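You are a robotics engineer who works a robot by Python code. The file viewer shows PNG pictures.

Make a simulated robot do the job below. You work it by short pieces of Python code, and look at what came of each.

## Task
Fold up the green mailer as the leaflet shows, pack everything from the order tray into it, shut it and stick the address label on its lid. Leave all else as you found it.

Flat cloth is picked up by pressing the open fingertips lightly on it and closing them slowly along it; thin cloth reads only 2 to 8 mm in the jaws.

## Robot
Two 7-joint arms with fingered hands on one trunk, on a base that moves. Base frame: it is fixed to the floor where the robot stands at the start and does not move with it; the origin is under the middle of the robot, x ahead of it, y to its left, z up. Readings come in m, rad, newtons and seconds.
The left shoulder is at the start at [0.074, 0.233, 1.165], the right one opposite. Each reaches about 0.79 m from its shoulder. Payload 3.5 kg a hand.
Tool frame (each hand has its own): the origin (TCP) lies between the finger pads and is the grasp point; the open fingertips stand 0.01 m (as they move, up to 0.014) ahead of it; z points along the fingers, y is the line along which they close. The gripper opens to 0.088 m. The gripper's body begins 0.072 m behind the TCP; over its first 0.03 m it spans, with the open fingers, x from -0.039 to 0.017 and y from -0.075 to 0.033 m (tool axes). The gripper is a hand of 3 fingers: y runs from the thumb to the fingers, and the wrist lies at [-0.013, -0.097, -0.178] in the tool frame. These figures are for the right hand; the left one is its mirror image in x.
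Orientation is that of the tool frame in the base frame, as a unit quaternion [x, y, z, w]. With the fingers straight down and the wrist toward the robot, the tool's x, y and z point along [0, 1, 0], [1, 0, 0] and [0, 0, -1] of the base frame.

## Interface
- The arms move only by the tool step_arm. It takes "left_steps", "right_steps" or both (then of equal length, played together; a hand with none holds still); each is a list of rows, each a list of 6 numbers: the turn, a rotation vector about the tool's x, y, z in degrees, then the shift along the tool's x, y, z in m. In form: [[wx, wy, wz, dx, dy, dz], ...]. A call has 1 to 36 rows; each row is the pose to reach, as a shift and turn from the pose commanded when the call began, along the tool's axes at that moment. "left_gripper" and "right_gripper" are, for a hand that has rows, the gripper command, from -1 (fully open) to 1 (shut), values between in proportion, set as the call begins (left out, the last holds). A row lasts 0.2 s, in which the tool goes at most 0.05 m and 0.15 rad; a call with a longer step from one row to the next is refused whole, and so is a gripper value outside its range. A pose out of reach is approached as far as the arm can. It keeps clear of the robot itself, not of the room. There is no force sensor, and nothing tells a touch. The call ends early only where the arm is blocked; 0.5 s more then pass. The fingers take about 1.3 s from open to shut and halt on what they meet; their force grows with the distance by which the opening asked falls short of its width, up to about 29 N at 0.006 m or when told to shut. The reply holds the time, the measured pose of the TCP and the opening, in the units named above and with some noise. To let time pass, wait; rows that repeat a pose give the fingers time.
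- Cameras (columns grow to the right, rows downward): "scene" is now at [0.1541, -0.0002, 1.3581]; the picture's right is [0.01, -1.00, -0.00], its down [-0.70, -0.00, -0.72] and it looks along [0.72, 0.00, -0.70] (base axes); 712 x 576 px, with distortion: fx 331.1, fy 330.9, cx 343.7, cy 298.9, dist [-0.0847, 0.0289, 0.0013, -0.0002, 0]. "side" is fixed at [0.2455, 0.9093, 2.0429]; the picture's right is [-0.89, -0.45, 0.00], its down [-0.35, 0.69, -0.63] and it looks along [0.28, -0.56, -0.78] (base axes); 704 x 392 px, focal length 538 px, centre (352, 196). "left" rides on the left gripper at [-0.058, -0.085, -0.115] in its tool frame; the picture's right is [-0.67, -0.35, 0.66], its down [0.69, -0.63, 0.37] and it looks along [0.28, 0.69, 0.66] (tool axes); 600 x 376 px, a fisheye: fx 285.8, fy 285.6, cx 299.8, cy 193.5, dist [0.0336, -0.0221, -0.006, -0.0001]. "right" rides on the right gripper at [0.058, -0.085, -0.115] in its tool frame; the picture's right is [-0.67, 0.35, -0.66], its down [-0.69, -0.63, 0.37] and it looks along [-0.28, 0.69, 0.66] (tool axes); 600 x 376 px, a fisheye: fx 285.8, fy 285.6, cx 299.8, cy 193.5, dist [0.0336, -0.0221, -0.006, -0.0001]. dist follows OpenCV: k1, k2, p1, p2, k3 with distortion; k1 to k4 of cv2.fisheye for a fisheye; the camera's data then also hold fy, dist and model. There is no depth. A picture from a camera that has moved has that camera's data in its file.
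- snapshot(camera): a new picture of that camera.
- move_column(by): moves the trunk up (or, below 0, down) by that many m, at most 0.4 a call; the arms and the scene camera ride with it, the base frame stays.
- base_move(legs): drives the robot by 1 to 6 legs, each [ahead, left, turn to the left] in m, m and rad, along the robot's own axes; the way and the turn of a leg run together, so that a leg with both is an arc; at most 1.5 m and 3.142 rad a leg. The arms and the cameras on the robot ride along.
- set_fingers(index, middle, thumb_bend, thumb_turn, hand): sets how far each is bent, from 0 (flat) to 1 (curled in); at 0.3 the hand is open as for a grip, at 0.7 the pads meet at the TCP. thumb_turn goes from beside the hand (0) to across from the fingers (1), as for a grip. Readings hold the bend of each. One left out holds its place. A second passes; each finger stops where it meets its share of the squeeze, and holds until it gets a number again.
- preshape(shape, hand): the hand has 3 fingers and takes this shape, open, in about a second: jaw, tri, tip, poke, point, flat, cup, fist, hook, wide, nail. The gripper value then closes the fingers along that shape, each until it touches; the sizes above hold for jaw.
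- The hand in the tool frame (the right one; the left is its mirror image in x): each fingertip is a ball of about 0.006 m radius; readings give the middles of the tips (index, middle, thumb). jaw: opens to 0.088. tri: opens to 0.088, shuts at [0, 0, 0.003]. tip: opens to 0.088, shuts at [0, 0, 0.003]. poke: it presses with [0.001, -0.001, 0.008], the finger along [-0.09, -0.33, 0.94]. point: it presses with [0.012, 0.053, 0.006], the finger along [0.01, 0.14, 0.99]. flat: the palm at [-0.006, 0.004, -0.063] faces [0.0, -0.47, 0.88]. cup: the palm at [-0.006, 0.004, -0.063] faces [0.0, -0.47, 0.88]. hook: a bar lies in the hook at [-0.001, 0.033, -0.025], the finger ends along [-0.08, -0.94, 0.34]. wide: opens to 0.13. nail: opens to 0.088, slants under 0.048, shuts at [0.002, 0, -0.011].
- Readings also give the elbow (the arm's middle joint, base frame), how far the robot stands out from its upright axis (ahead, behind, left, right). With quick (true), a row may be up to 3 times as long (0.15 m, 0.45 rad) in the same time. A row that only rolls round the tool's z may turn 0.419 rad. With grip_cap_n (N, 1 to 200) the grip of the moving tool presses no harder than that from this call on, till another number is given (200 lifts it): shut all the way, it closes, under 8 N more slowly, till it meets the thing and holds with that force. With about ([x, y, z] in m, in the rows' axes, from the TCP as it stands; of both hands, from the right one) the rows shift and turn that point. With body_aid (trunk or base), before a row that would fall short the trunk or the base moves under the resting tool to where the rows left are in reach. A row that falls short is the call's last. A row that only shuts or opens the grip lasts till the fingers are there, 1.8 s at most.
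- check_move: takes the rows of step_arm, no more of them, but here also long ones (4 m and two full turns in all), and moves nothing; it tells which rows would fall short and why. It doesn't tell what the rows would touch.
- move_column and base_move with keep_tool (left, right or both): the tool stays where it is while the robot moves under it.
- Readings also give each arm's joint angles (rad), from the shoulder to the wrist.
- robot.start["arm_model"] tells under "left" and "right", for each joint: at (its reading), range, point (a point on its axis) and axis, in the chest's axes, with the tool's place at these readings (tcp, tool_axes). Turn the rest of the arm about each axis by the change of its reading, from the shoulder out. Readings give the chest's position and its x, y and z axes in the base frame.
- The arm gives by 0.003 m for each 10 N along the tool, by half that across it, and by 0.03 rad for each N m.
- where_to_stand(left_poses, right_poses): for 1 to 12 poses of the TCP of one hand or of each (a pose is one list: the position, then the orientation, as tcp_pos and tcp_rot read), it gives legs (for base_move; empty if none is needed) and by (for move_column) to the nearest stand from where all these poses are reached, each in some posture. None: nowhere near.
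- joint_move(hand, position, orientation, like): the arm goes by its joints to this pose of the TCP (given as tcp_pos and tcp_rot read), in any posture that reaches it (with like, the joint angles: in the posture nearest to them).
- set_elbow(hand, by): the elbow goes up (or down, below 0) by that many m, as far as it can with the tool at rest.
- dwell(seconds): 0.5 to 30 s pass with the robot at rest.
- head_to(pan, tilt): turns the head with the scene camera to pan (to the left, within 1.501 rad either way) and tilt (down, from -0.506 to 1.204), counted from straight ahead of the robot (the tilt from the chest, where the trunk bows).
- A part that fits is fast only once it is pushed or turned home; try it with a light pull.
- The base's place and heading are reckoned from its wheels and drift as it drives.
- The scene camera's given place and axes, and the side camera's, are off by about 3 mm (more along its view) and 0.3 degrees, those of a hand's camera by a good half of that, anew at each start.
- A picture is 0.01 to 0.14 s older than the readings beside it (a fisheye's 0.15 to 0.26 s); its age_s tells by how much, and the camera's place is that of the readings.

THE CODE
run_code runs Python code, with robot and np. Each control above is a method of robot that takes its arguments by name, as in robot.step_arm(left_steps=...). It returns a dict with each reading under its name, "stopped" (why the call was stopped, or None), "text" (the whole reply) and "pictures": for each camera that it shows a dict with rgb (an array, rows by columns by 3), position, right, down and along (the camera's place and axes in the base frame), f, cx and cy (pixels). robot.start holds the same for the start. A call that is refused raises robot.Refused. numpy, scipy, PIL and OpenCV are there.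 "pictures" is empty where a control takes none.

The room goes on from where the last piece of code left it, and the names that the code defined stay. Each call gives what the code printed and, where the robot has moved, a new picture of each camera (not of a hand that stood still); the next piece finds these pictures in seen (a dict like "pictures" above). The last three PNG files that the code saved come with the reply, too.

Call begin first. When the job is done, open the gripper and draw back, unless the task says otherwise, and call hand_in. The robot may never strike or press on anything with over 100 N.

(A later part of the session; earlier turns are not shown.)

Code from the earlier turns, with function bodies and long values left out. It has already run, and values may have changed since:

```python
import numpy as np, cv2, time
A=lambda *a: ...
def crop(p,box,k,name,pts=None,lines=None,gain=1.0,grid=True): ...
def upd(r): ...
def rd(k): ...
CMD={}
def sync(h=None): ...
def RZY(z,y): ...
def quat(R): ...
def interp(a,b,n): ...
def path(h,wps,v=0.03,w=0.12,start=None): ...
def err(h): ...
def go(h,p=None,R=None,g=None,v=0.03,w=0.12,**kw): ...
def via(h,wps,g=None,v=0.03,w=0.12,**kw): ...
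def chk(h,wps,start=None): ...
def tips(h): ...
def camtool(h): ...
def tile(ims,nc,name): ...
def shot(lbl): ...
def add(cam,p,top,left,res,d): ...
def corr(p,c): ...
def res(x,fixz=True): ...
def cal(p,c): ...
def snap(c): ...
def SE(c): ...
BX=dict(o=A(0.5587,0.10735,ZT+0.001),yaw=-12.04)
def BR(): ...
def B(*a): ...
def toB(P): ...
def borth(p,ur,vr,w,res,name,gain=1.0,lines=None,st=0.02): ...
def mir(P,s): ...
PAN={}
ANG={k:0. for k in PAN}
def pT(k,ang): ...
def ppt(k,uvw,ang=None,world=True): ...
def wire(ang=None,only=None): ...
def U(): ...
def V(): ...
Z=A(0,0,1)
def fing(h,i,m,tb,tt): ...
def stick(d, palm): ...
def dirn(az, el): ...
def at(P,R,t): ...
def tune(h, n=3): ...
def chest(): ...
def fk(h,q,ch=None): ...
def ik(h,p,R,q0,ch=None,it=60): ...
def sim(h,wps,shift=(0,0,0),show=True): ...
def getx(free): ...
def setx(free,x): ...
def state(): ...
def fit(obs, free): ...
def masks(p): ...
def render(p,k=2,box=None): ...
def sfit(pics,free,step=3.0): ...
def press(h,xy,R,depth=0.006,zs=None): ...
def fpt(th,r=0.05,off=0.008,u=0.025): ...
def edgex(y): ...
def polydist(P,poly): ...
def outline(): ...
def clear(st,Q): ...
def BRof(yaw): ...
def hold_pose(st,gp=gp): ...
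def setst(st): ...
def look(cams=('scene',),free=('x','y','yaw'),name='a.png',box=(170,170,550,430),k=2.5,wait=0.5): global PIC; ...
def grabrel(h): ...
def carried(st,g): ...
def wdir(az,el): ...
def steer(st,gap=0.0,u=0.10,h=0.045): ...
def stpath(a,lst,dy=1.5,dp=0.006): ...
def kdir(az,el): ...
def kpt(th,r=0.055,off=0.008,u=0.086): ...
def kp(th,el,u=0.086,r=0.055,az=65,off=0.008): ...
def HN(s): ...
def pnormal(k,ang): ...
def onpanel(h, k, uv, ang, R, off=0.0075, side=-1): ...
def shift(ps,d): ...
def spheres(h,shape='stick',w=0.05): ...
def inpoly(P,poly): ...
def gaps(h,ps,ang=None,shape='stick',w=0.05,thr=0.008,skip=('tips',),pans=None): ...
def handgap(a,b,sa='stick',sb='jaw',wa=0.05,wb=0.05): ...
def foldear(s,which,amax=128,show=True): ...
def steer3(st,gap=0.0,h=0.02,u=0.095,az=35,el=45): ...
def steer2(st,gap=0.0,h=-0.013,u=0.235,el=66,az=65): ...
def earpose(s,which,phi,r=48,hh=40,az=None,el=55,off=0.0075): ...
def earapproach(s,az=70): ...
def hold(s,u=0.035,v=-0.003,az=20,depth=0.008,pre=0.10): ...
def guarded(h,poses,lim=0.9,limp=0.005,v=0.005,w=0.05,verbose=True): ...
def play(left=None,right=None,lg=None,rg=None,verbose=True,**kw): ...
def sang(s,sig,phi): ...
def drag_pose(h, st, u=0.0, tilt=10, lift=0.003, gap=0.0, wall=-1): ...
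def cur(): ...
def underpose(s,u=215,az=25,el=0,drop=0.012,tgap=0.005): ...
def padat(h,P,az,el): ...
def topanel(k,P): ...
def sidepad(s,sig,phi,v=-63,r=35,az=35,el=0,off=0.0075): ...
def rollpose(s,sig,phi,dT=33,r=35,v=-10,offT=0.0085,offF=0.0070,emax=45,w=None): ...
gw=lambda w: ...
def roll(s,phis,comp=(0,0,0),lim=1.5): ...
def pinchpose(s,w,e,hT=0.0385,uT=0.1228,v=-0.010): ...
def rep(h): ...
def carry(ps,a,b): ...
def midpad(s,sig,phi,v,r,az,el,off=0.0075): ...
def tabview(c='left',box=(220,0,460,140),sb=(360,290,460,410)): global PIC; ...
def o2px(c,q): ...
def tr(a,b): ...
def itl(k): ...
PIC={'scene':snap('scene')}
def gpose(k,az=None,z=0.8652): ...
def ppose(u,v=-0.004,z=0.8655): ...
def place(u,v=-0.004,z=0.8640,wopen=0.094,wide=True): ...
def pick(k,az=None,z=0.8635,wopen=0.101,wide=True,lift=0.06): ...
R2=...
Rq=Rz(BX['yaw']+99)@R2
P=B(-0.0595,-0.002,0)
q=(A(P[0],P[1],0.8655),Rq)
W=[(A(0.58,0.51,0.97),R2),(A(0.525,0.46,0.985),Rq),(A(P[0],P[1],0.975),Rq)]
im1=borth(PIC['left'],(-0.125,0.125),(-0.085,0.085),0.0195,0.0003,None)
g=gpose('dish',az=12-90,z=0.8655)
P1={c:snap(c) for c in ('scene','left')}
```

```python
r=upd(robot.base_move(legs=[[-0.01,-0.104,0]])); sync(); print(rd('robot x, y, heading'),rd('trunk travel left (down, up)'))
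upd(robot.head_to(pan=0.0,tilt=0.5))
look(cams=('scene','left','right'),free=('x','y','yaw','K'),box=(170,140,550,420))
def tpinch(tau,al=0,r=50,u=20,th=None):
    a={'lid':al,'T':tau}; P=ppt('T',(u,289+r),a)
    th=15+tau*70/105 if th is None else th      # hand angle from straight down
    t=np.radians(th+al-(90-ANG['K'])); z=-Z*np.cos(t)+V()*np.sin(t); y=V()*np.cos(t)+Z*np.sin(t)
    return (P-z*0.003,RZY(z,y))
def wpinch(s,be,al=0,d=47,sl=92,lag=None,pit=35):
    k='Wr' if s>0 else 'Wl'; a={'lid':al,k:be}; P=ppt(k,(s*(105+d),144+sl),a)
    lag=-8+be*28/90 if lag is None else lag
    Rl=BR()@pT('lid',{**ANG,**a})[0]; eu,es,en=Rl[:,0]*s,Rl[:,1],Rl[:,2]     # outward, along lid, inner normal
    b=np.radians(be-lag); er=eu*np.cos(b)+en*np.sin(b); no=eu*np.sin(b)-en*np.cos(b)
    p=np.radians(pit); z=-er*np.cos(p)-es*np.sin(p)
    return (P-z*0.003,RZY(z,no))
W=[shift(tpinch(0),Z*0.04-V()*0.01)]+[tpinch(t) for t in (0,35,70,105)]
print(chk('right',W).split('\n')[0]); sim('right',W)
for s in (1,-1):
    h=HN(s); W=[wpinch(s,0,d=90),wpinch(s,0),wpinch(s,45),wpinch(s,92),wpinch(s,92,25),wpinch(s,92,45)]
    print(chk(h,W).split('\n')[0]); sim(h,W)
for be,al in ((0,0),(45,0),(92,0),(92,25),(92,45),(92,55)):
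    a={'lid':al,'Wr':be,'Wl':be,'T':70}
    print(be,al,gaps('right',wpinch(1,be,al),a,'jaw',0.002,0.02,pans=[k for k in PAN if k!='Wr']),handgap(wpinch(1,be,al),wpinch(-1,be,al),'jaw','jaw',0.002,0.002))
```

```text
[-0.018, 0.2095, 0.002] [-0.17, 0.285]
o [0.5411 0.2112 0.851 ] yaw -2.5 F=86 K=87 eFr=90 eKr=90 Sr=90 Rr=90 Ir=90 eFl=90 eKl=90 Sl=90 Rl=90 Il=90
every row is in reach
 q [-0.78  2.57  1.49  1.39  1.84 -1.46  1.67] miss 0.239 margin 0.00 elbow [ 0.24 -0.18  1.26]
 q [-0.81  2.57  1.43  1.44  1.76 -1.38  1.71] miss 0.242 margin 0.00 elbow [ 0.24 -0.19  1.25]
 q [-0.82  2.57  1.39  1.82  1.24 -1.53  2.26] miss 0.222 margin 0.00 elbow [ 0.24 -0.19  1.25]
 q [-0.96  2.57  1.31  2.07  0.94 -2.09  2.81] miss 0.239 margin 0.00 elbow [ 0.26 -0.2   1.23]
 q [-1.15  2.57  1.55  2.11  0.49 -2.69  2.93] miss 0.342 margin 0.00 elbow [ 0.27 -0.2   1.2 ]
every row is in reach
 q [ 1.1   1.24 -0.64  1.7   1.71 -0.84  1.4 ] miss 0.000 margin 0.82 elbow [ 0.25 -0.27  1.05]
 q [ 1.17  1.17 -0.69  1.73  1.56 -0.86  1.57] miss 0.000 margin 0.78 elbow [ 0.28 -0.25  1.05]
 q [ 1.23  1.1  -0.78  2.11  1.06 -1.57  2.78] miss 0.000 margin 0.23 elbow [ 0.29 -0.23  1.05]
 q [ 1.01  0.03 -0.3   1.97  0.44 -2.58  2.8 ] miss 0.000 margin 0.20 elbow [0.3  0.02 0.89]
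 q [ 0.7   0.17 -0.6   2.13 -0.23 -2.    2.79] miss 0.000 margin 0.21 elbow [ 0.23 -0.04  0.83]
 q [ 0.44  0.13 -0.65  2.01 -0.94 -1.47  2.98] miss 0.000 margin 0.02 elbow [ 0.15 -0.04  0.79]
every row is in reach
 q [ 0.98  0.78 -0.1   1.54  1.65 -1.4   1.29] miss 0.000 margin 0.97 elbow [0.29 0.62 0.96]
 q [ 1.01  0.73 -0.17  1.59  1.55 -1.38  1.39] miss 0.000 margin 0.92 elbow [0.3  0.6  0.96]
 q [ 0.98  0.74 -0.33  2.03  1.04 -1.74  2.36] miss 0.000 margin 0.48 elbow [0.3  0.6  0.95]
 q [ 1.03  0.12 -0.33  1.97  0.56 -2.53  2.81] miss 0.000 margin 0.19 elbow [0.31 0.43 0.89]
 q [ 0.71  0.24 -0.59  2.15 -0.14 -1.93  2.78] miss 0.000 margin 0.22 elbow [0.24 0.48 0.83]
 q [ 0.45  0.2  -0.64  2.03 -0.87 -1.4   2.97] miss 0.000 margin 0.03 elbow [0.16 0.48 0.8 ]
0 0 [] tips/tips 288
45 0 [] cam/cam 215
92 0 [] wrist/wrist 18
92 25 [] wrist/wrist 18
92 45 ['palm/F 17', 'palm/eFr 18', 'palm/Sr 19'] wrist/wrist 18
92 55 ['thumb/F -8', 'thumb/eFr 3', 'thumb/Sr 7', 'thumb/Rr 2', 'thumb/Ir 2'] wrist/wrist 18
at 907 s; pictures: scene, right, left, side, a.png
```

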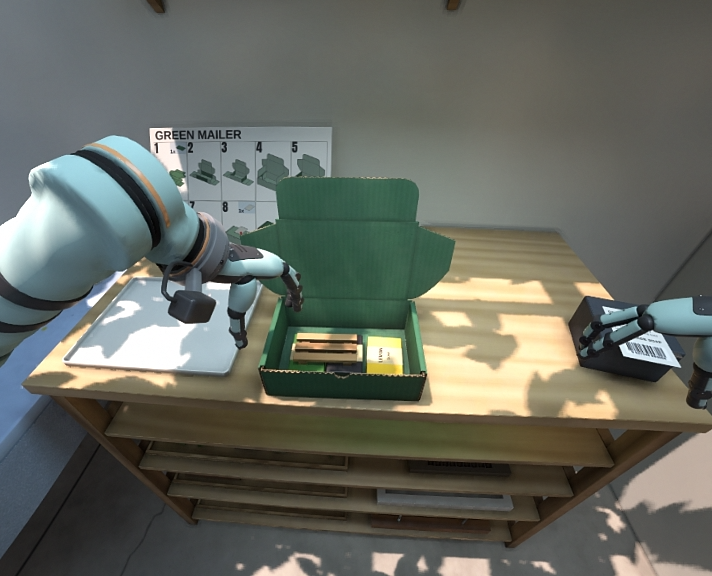

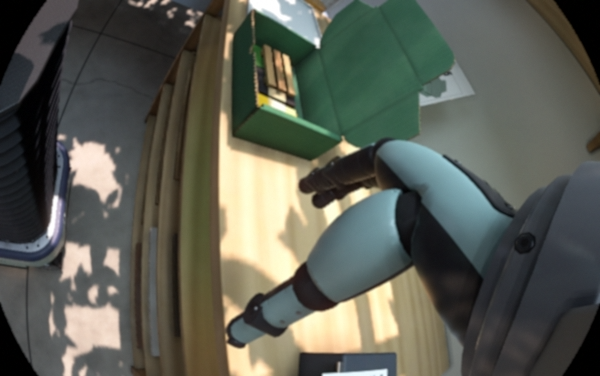

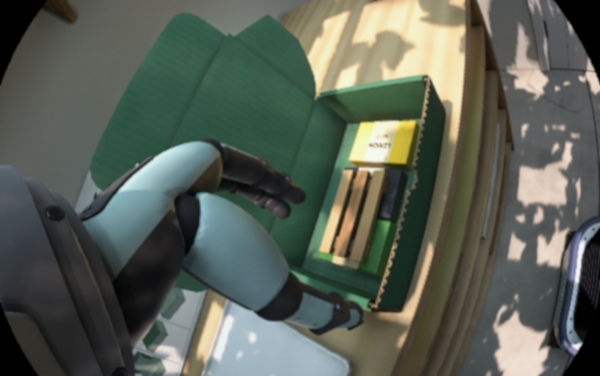

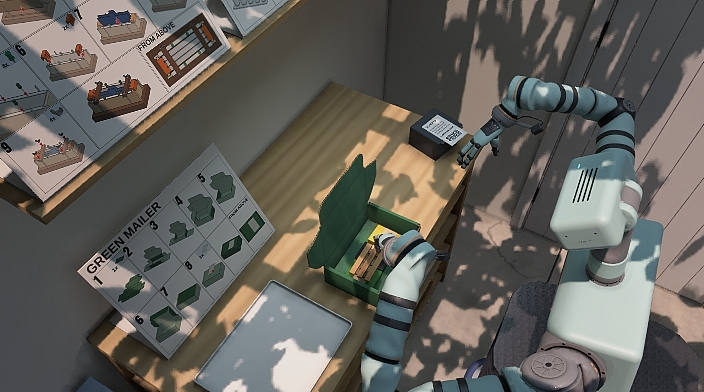

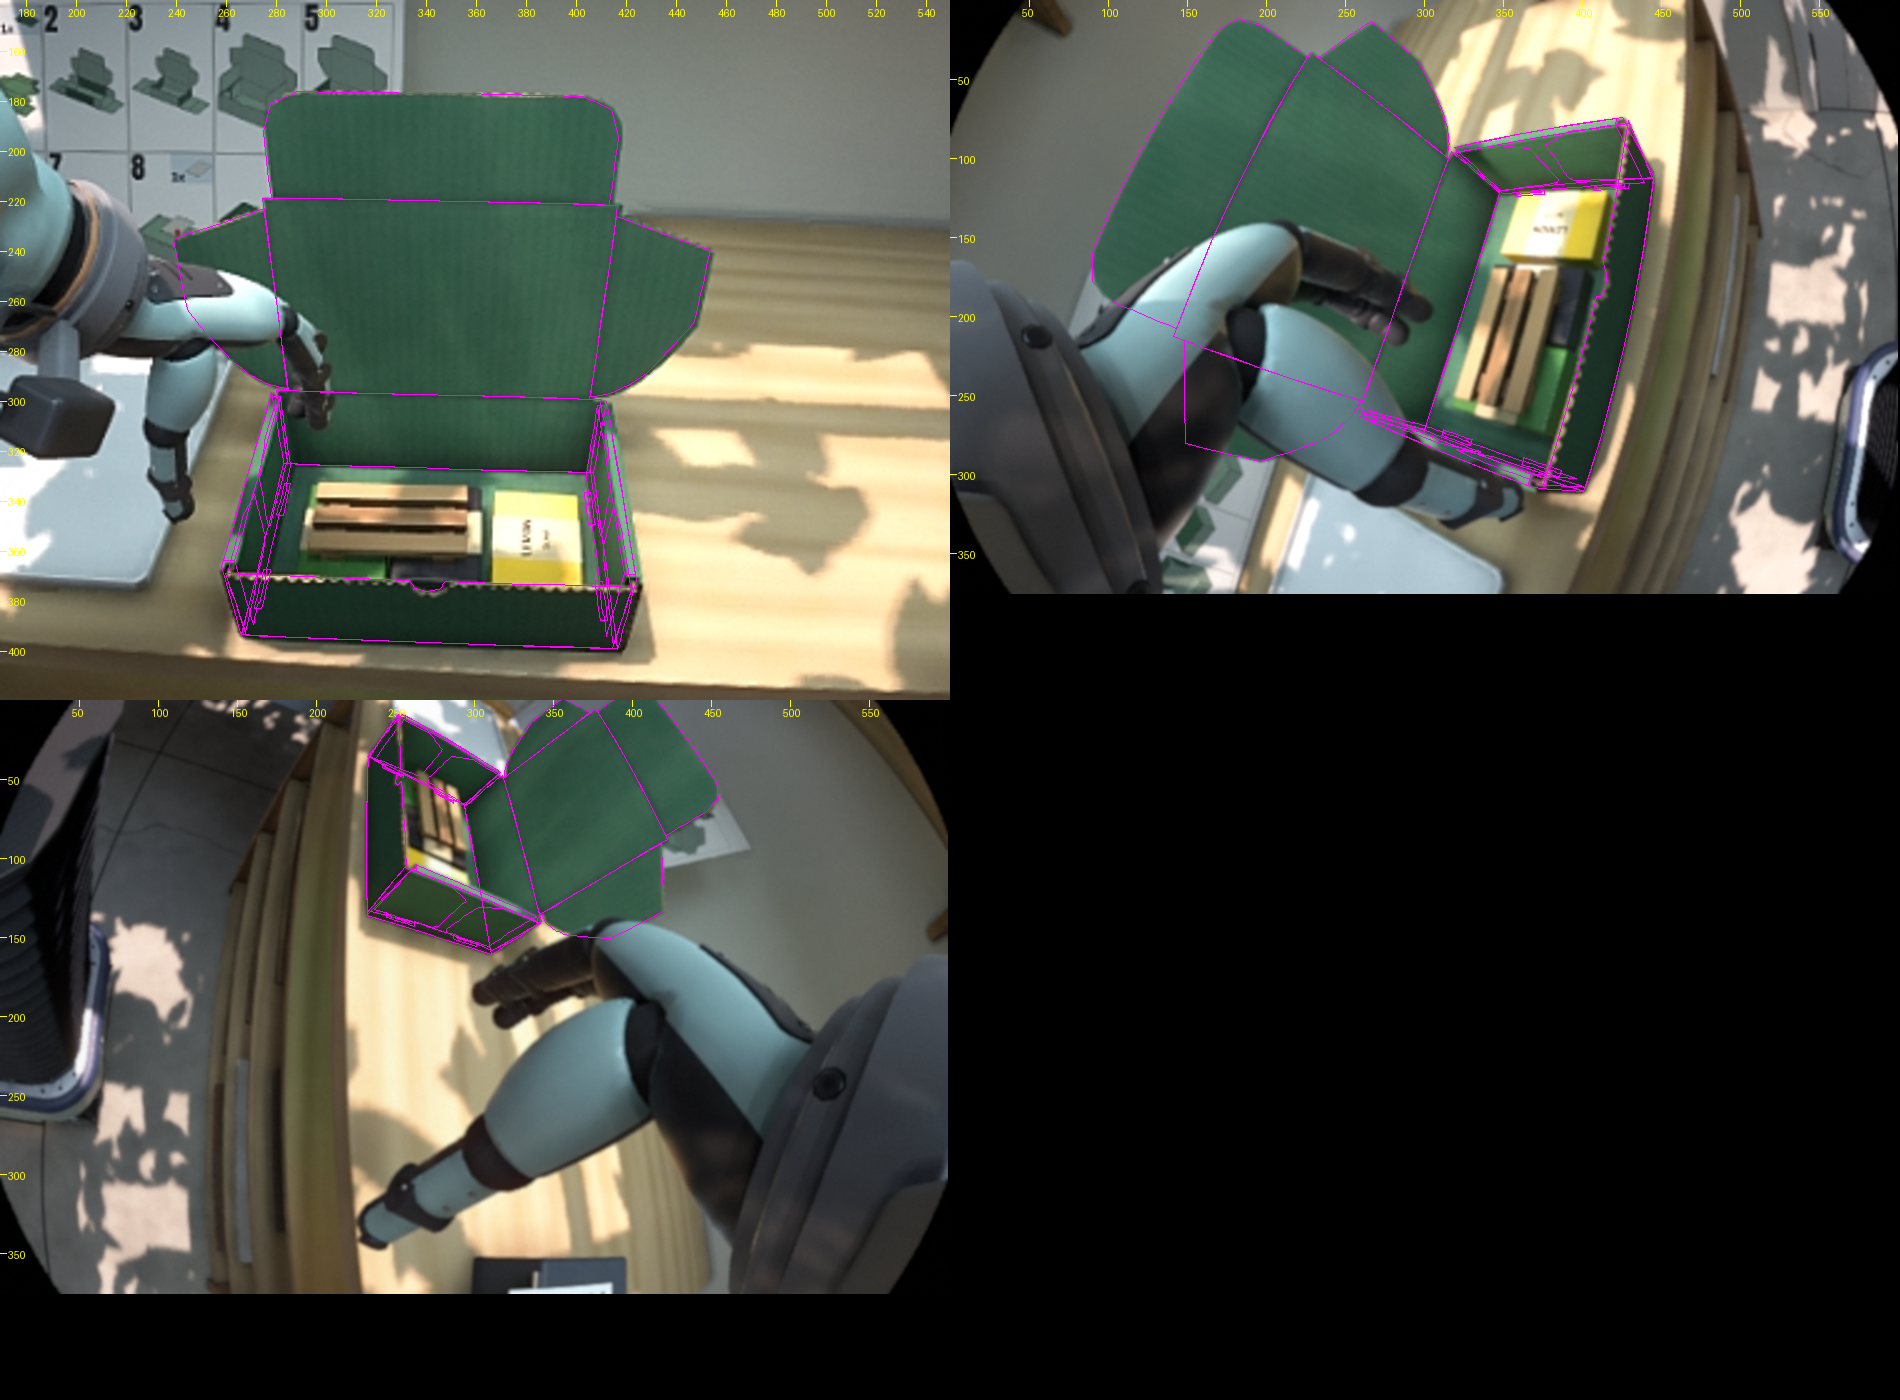

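```python
wpinch.__defaults__=(0,47,92,None,30)
L0=wpinch(-1,0,d=110)
W=[(A(0.50,0.44,1.03),CMD['left'][1]),L0]
for ps in path('left',W,v=0.03):
    gg=gaps('left',ps,shape='jaw',w=0.07,thr=0.02,skip=())
    if gg: print('L',gg)
print(chk('left',W).split('\n')[0])
via('left',W,g=gw(0.04),v=0.03,w=0.12)
t0=tpinch(0); pre=(t0[0]-t0[1][:,2]*0.045,t0[1])
W=[(A(0.47,0.05,1.10),RZY(-Z+0.3*V(),wdir(25,0))),shift(pre,(-0.05,-0.02,0.01)),pre]
for ps in path('right',W,v=0.03):
    gg=gaps('right',ps,shape='jaw',w=0.04,thr=0.015,skip=())
    if gg: print('R',gg)
t=chk('right',W+[tpinch(t) for t in (0,35,70,105)]).split('\n')[0]; print(t)
if 'every' in t:
    via('right',W,g=gw(0.04),v=0.03,w=0.12); print(rd('right_joint angles'),rd('right_elbow'))
look(cams=('scene','side','left','right'),free=(),box=(170,100,550,380))
```

```text
every row is in reach
left at [0.6328 0.4268 1.0147] err mm [-0.1  1.8  0.9] deg [-0.1 -0.1  0. ] w 0.0385
every row is in reach
right at [0.6201 0.1893 1.1628] err mm [2.1 1.4 0.7] deg [-0.5 -0.2 -0.2] w 0.0383
[2.018, 0.644, -1.0, 1.332, 1.635, -1.984, 1.717] [0.3669, -0.0507, 1.1991]
at 916 s; pictures: scene, right, left, side, a.png
```

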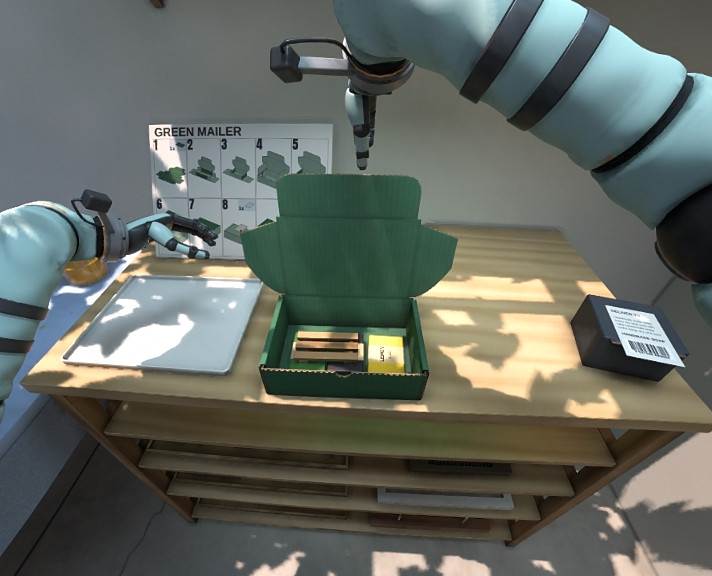

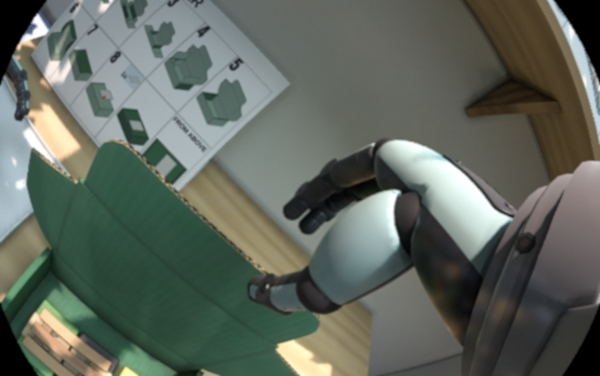

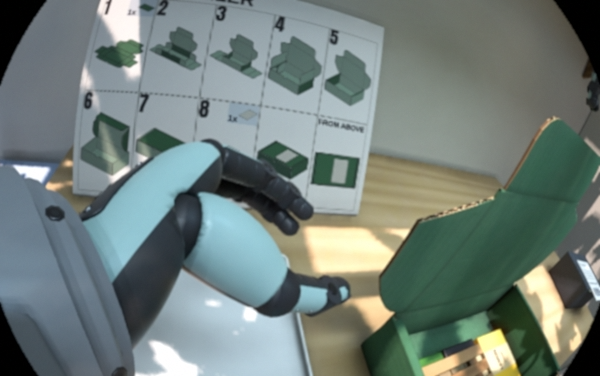

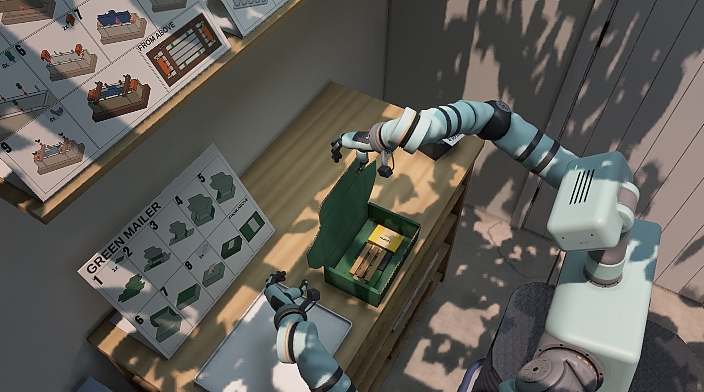

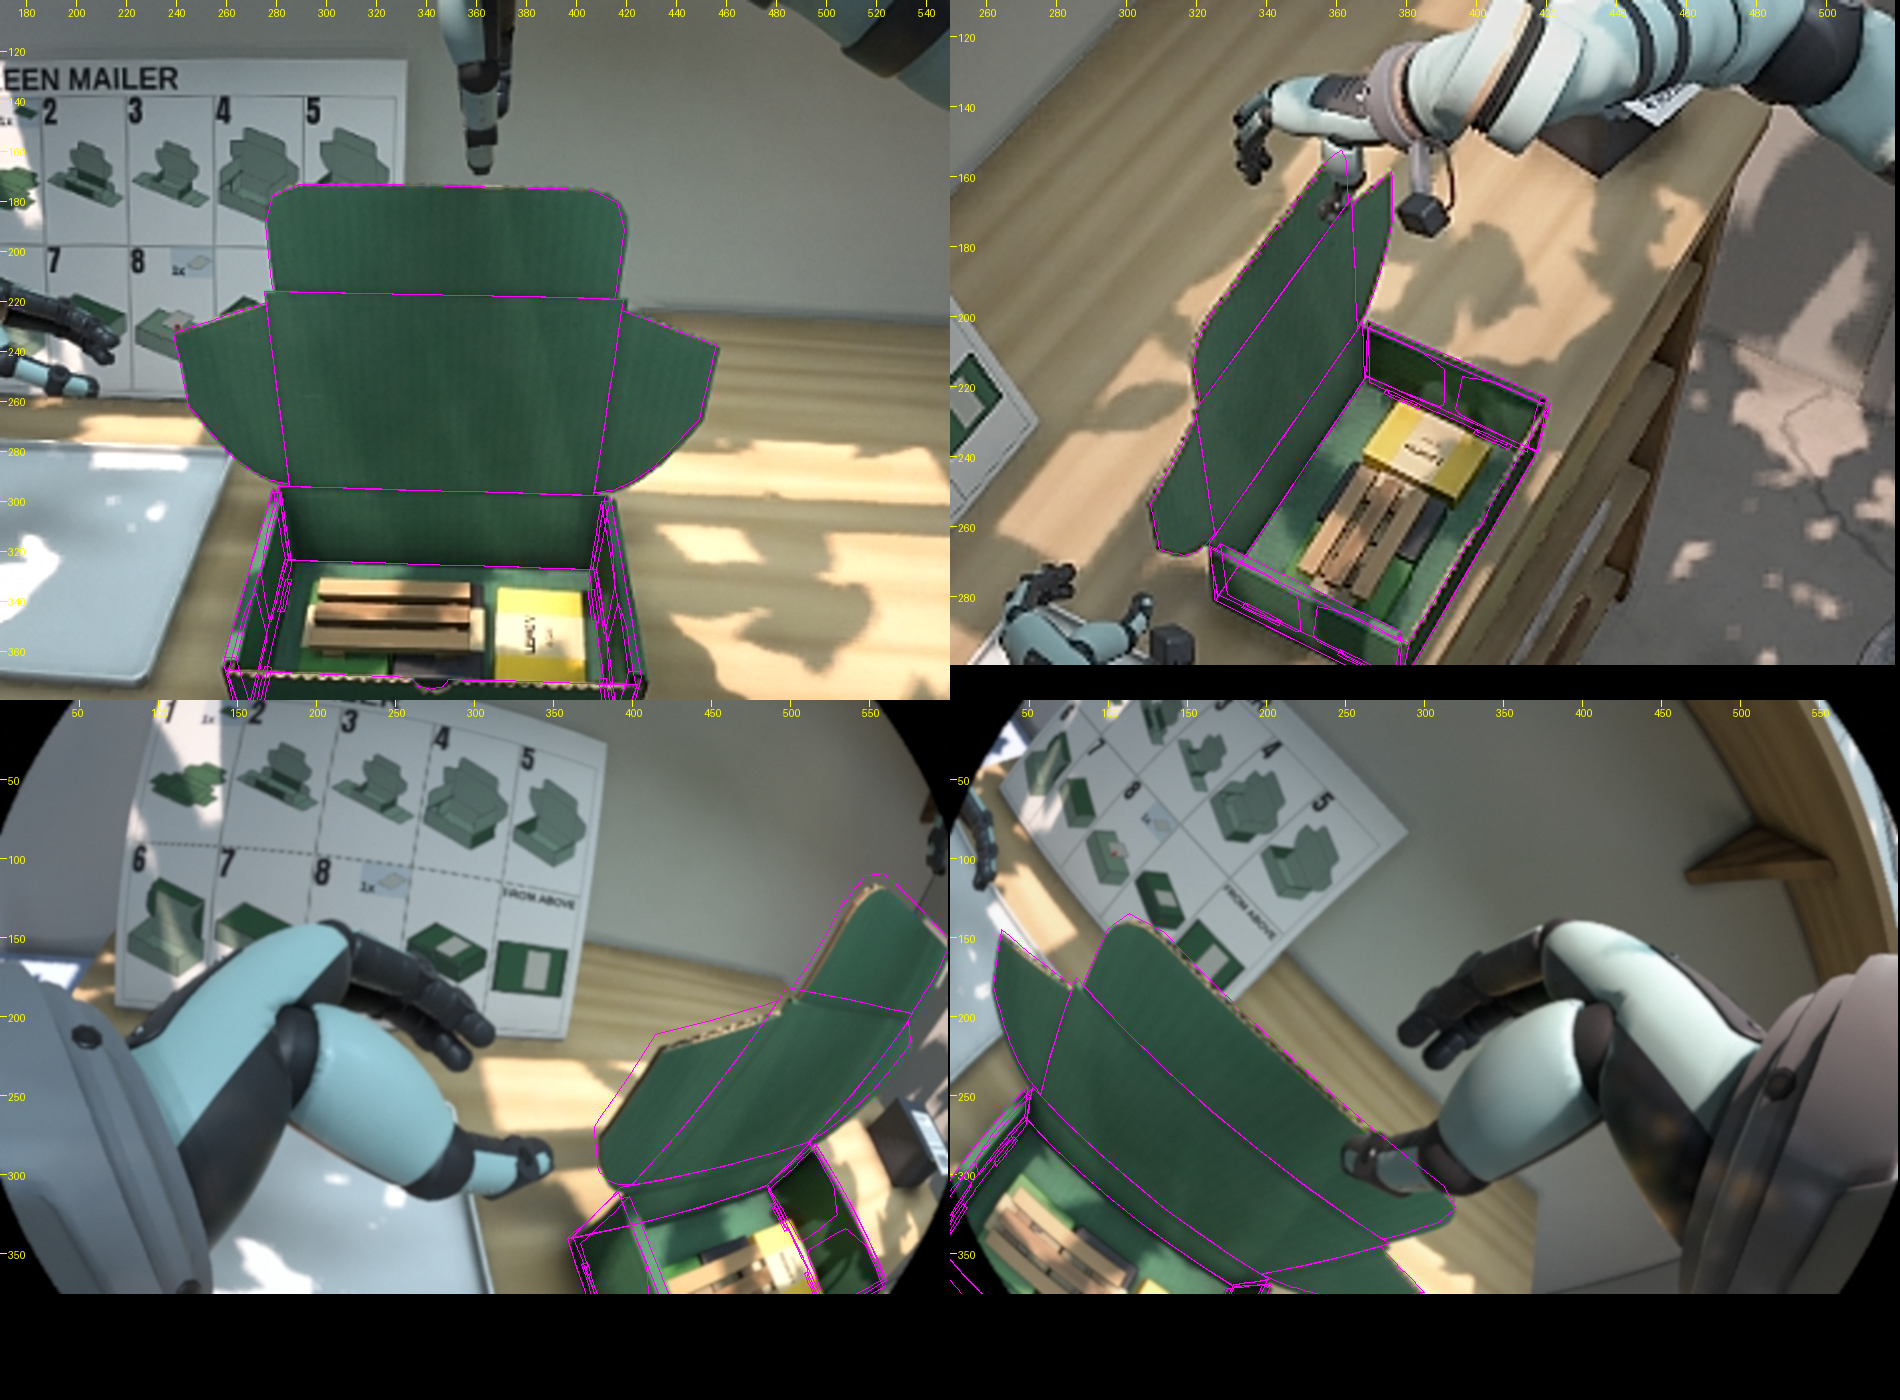

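```python
sfit([PIC[c] for c in ('scene','left','right')],['x','y','yaw','K'])
AL0=ANG['lid']
tpinch.__defaults__=(AL0,47,20,None)
t0=tpinch(0)
go('right',*t0,v=0.008)
play(right=[CMD['right']]*3,rg=1,grip_cap_n=10); rep('right')
guarded('right',[tpinch(t) for t in range(10,61,10)],lim=1.6,limp=0.006,v=0.005)
ANG['T']=60
look(cams=('scene','side','left','right'),free=(),box=(170,140,550,420))
```

```text
o [0.5397 0.2088 0.851 ] yaw -1.9 F=86 K=88 eFr=90 eKr=90 Sr=90 Rr=90 Ir=90 eFl=90 eKl=90 Sl=90 Rl=90 Il=90
right at [0.6244 0.1872 1.114 ] err mm [ 1.3  1.1 -1.2] deg [-0.4  0.1 -0.2] w 0.0383
right at [0.6249 0.1877 1.1147] err mm [ 1.8  1.6 -0.5] deg [-0.5  0.2 -0.4] w 0.0
right w 0.0000 [ 1.8  1.6 -0.5] [-0.5  0.2 -0.4] [[8.2, 88.9, 261.0], [27.5, 89.6, 262.9], [16.2, 78.0, 258.4]] [0.69, 0.71, 0.69, 1.0]
0 [-0.1  0.8 -1.6] [-0.4  0.5 -0.2] | 1 [ 0.6  1.2 -0.8] [-0.3  0.3 -0.2] | 2 [1.  1.3 1.8] [-0.4  0.4 -0.2] | 3 [-0.8  0.6  3.2] [-0.1  0.2  0.1] | 4 [-0.3  0.9  4.3] [-0.2 -0.  -0.2] | 5 [-1.7 -0.5  4.1] [-0.  -0.2 -0.2] |
at 928 s; pictures: scene, right, side, a.png
```

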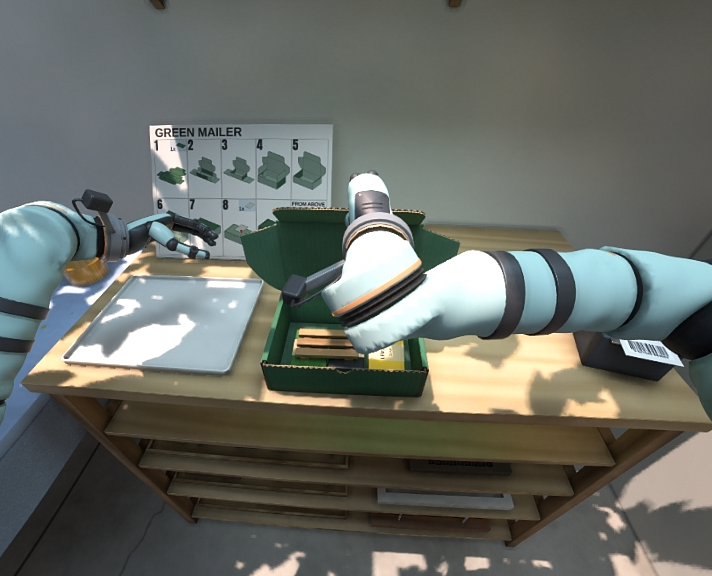

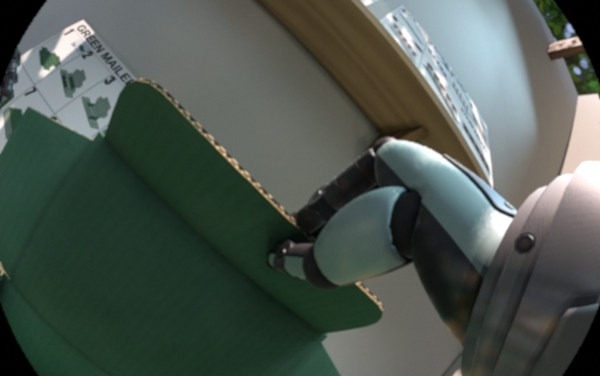

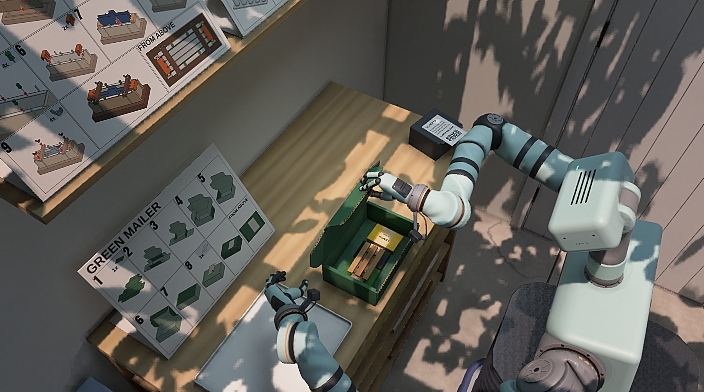

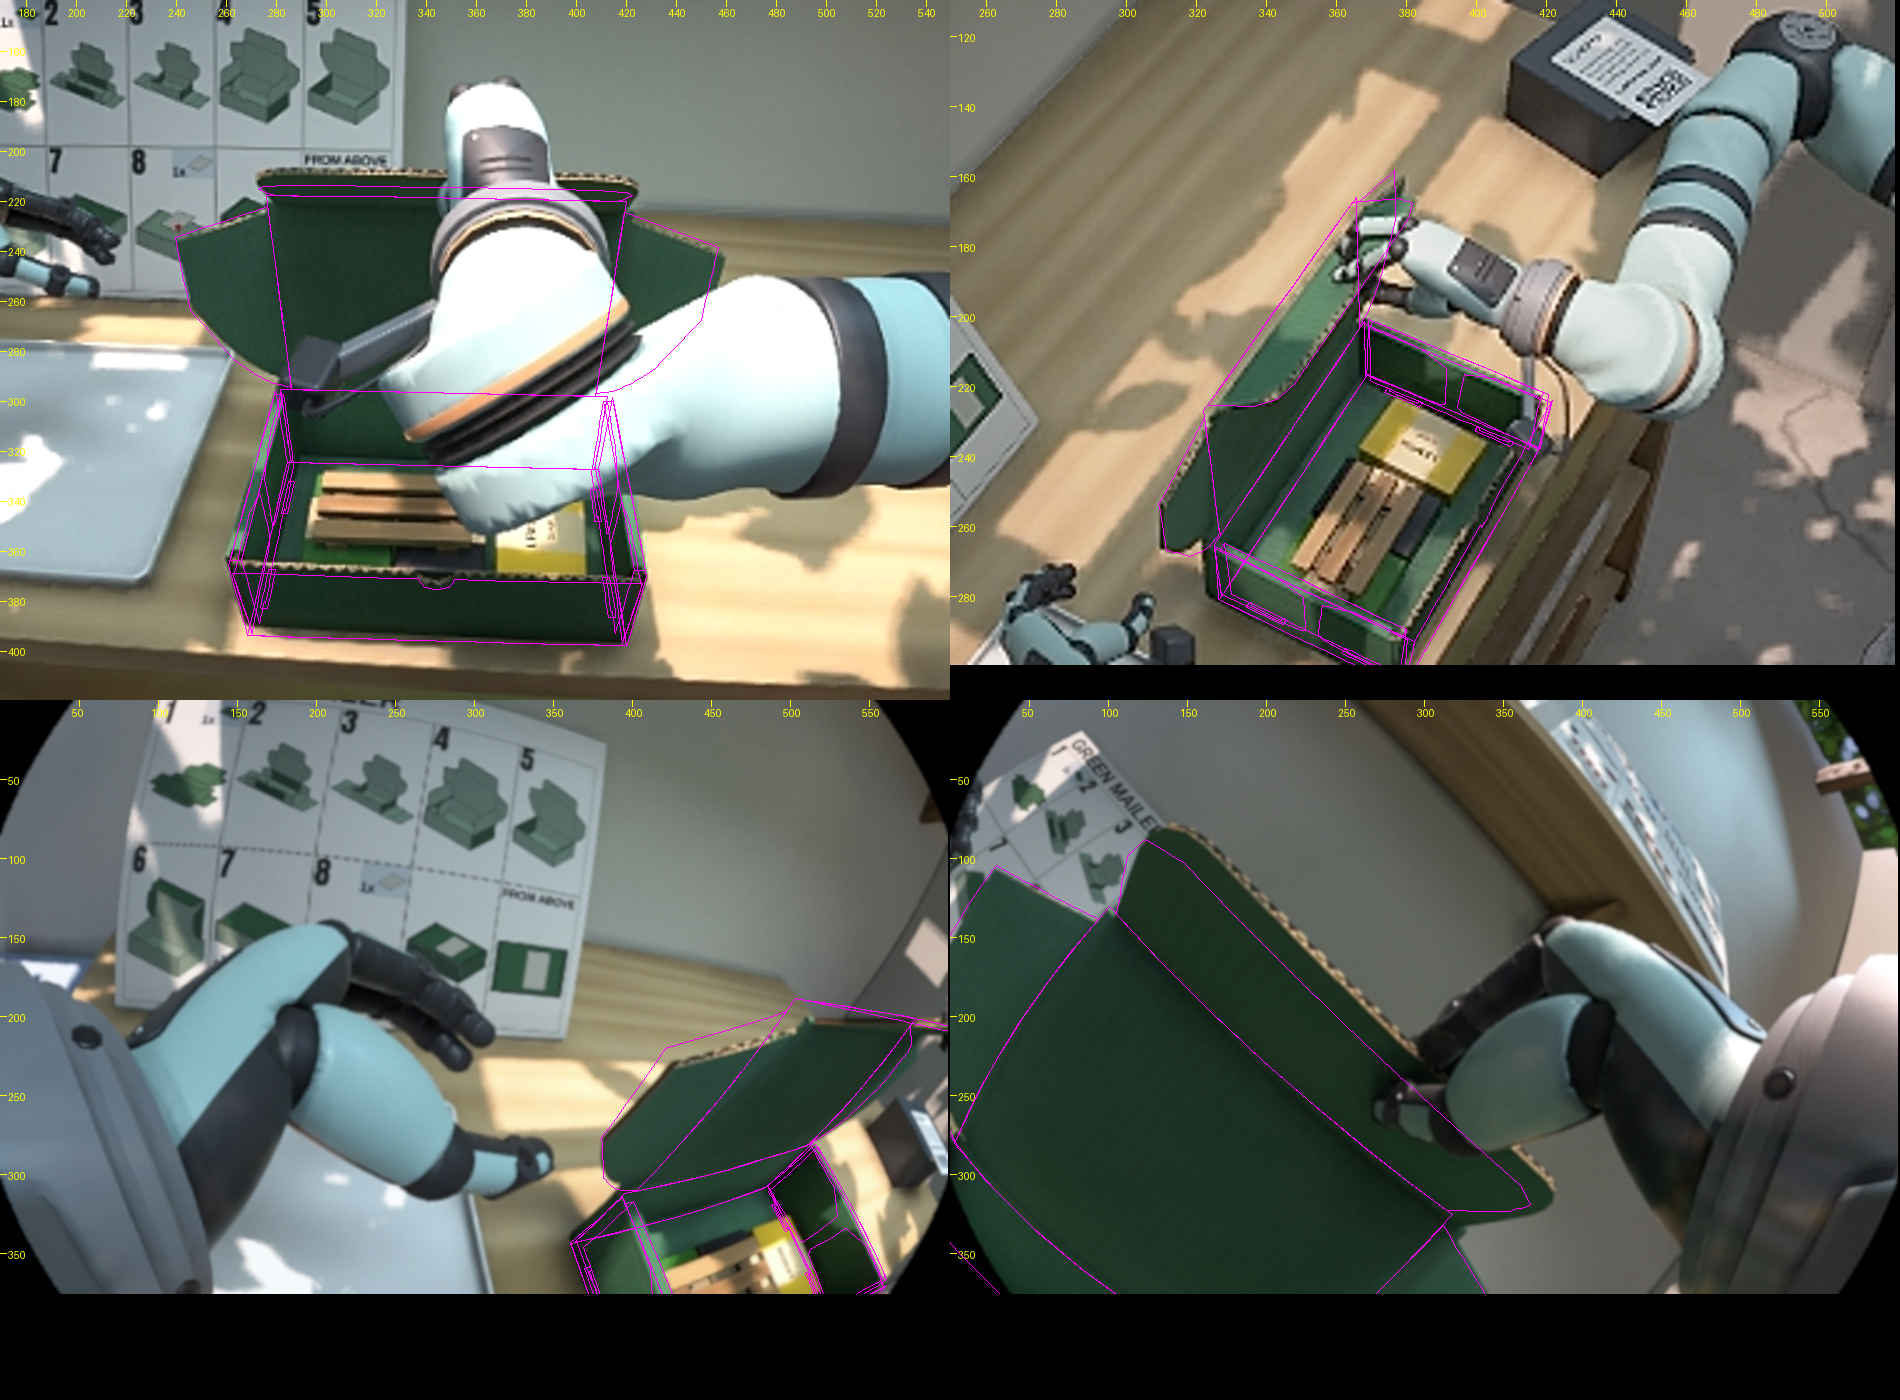

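```python
ANG['T']=50; ANG['lid']=3
sfit([PIC[c] for c in ('scene','left','right')],['x','y','yaw','lid','T'])
print(rd('right_elbow'),rd('right_joint angles'))
BX['o']=BX['o']; 
W=[tpinch(t,al=1) for t in range(68,110,8)]
print(chk('right',W).split('\n')[0])
guarded('right',W,lim=1.8,limp=0.008,v=0.005)
ANG['T']=100; ANG['lid']=2
look(cams=('scene','side','left','right'),free=('x','y','yaw','lid','T'),box=(170,140,550,420))
```

```text
o [0.5439 0.2087 0.851 ] yaw -2.7 F=86 K=88 lid=7 T=45 eFr=90 eKr=90 Sr=90 Rr=90 Ir=90 eFl=90 eKl=90 Sl=90 Rl=90 Il=90
[0.3704, -0.1039, 1.1154] [1.719, 0.742, -1.203, 2.037, 0.796, -2.098, 2.248]
every row is in reach
0 [-0.1  0.9  2.9] [-0.1 -0.5 -0. ] | 1 [-0.3  1.1  2.6] [-0.1 -0.1  0.1] | 2 [0.3 2.  2.1] [-0.2 -0.2  0.3] | 3 [1.5 2.3 1.2] [-0.2 -0.4  0.5] | 4 [0.2 2.5 1.7] [-0.5 -0.3  0.1] | 5 [-0.7  1.6  2.7] [-0.  -0.5 -0.1] | 
o [0.5423 0.209  0.851 ] yaw -3.0 F=86 K=88 lid=3 T=107 eFr=90 eKr=90 Sr=90 Rr=90 Ir=90 eFl=90 eKl=90 Sl=90 Rl=90 Il=90
at 934 s; pictures: scene, right, side, a.png
```

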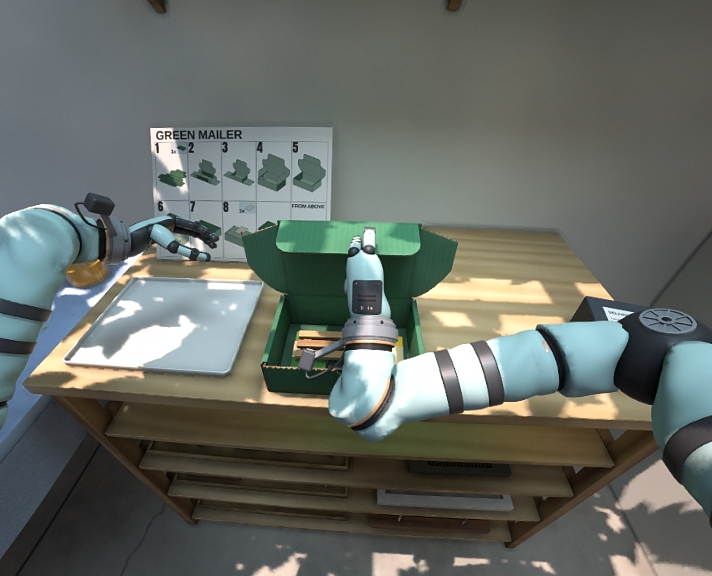

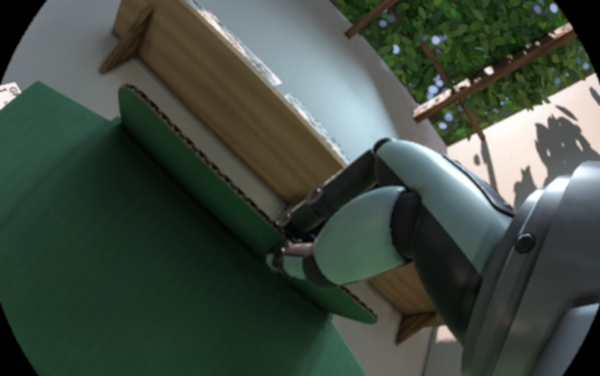

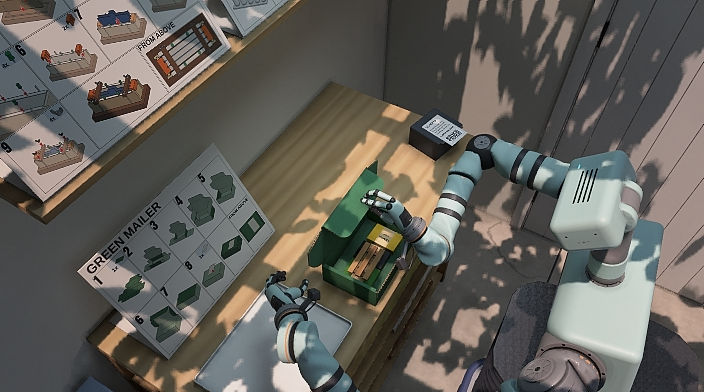

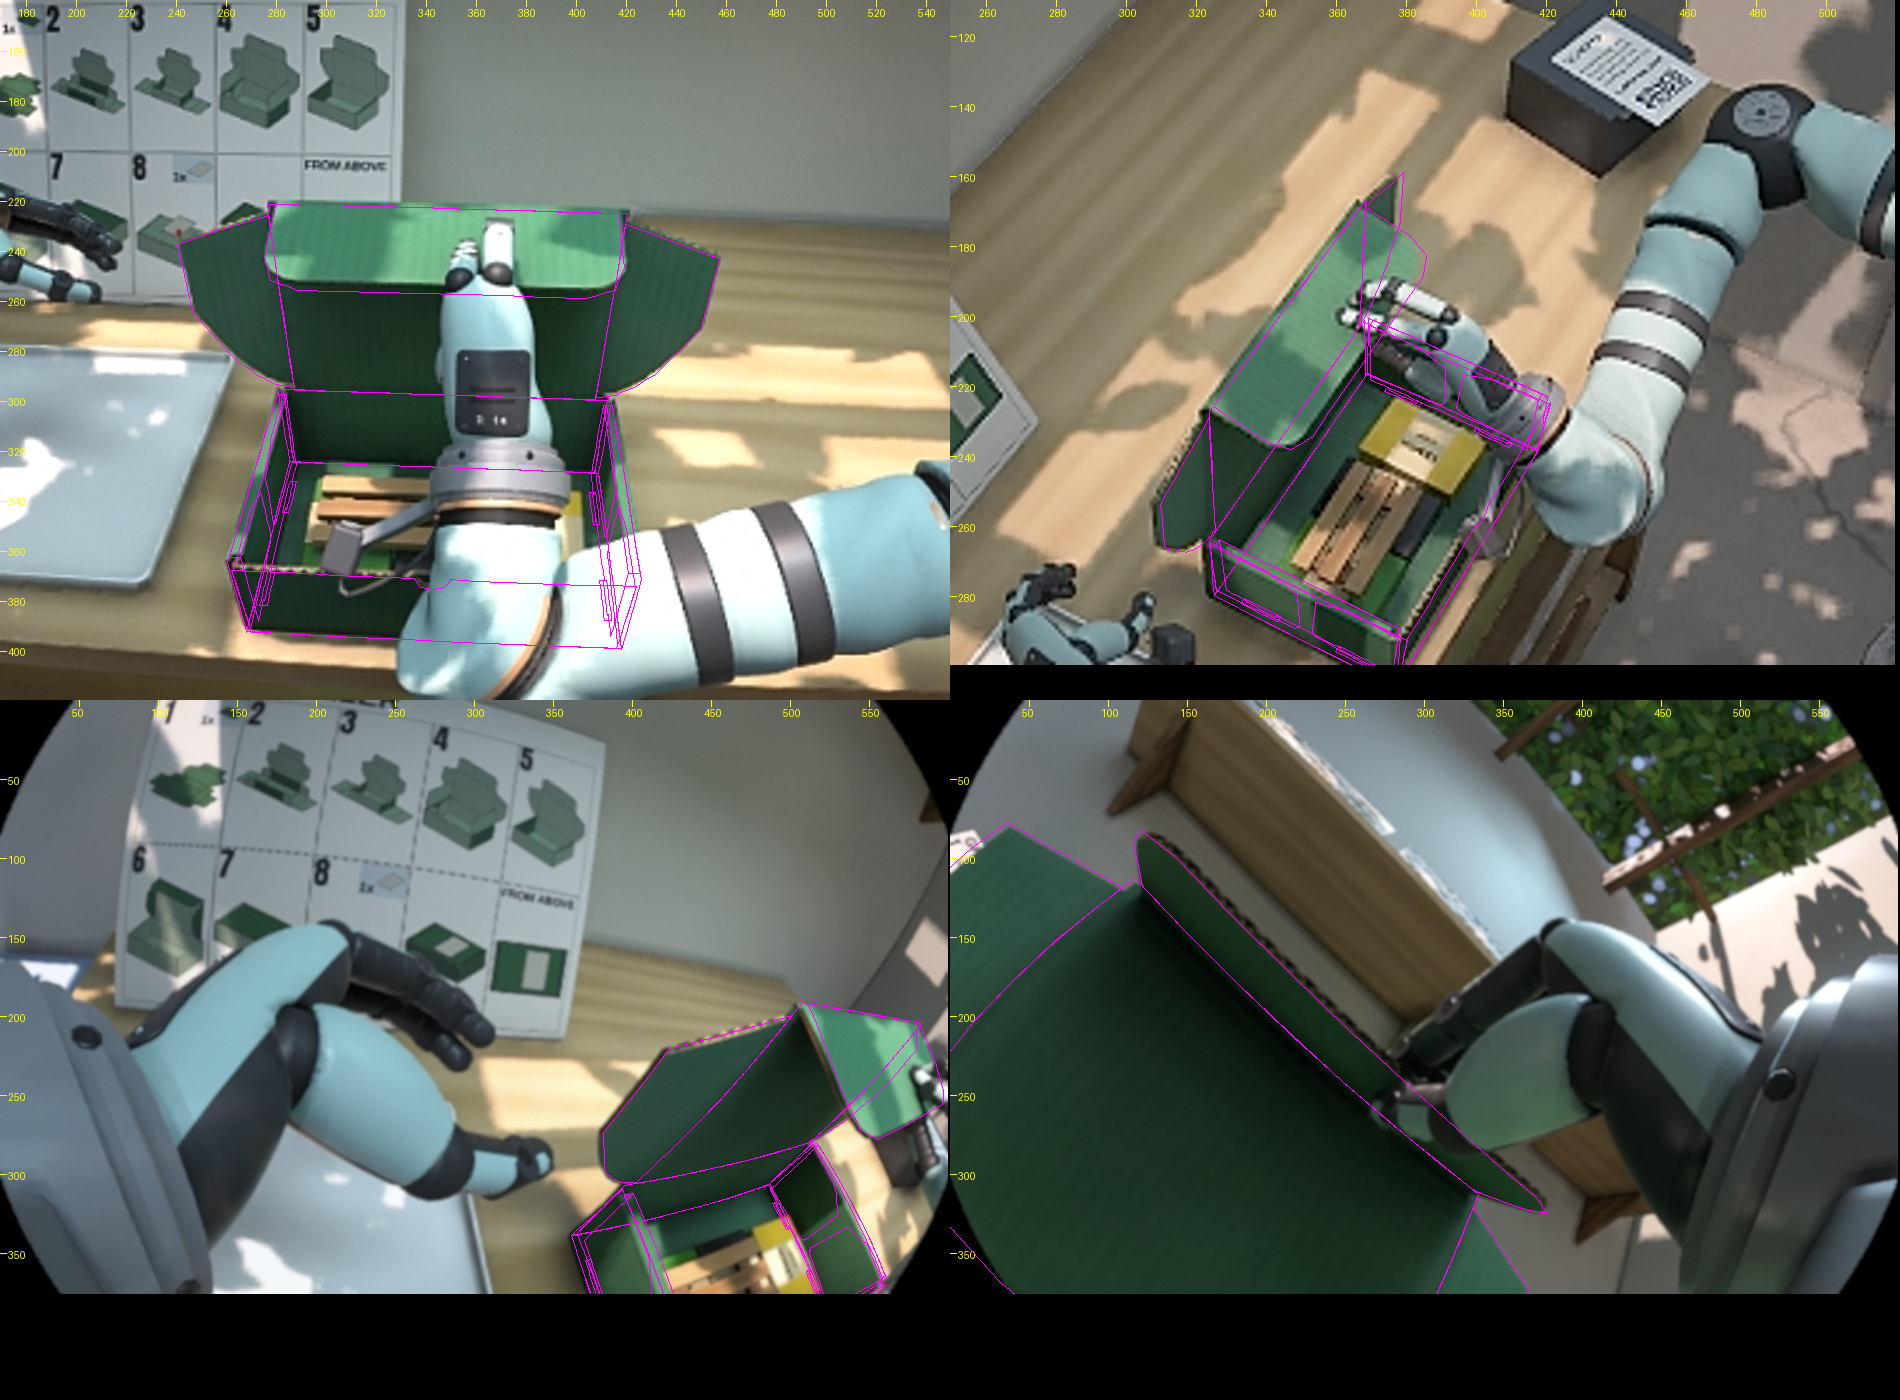

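```python
print(rd('right_elbow'))
via('right',[tpinch(t,al=1,th=th) for t,th in ((98,82),(88,78),(78,74))],v=0.006)
play(right=[CMD['right']]*3,rg=gw(0.04),grip_cap_n=200)
p,R=CMD['right']
go('right',p-R[:,2]*0.05,R,v=0.012)
ANG['T']=72; ANG['lid']=2
look(cams=('scene','side','left','right'),free=('x','y','yaw','lid','T'),box=(170,140,550,420))
R0=wpinch(1,0,d=110,al=ANG['lid']); p,R=CMD['right']
W=[(p+A(-0.02,-0.10,0.0),R),(A(0.53,0.0,1.06),interp((p,R),R0,2)[0][1]),R0]
for ps in path('right',W,v=0.03):
    gg=gaps('right',ps,shape='jaw',w=0.04,thr=0.02,skip=())
    if gg: print('R',gg)
print(chk('right',W).split('\n')[0]); sim('right',W)
```

```text
[0.3737, -0.0896, 1.0574]
right at [0.5738 0.188  1.0753] err mm [ 0.8  0.6 -1.8] deg [-0.3  0.3  0. ] w 0.0
right at [0.5741 0.1879 1.0753] err mm [ 1.1  0.5 -1.8] deg [-0.3  0.3 -0.1] w 0.0402
right at [0.526  0.1906 1.0916] err mm [ 0.7  0.7 -0.3] deg [-0.2  0.3 -0. ] w 0.0402
o [0.5442 0.2085 0.851 ] yaw -2.9 F=86 K=88 lid=2 T=72 eFr=90 eKr=90 Sr=90 Rr=90 Ir=90 eFl=90 eKl=90 Sl=90 Rl=90 Il=90
every row is in reach
 q [ 1.49  1.03 -1.32  2.45  0.35 -2.28  2.41] miss 0.000 margin 0.06 elbow [ 0.33 -0.2   1.08]
 q [ 1.46  1.66 -1.22  2.41  0.44 -1.06  2.52] miss 0.000 margin 0.10 elbow [ 0.19 -0.3   1.16]
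 q [ 2.28  1.36 -2.43  1.72  1.    0.3   2.04] miss 0.000 margin 0.14 elbow [ 0.25 -0.23  1.24]
at 939 s; pictures: scene, right, side, a.png
```

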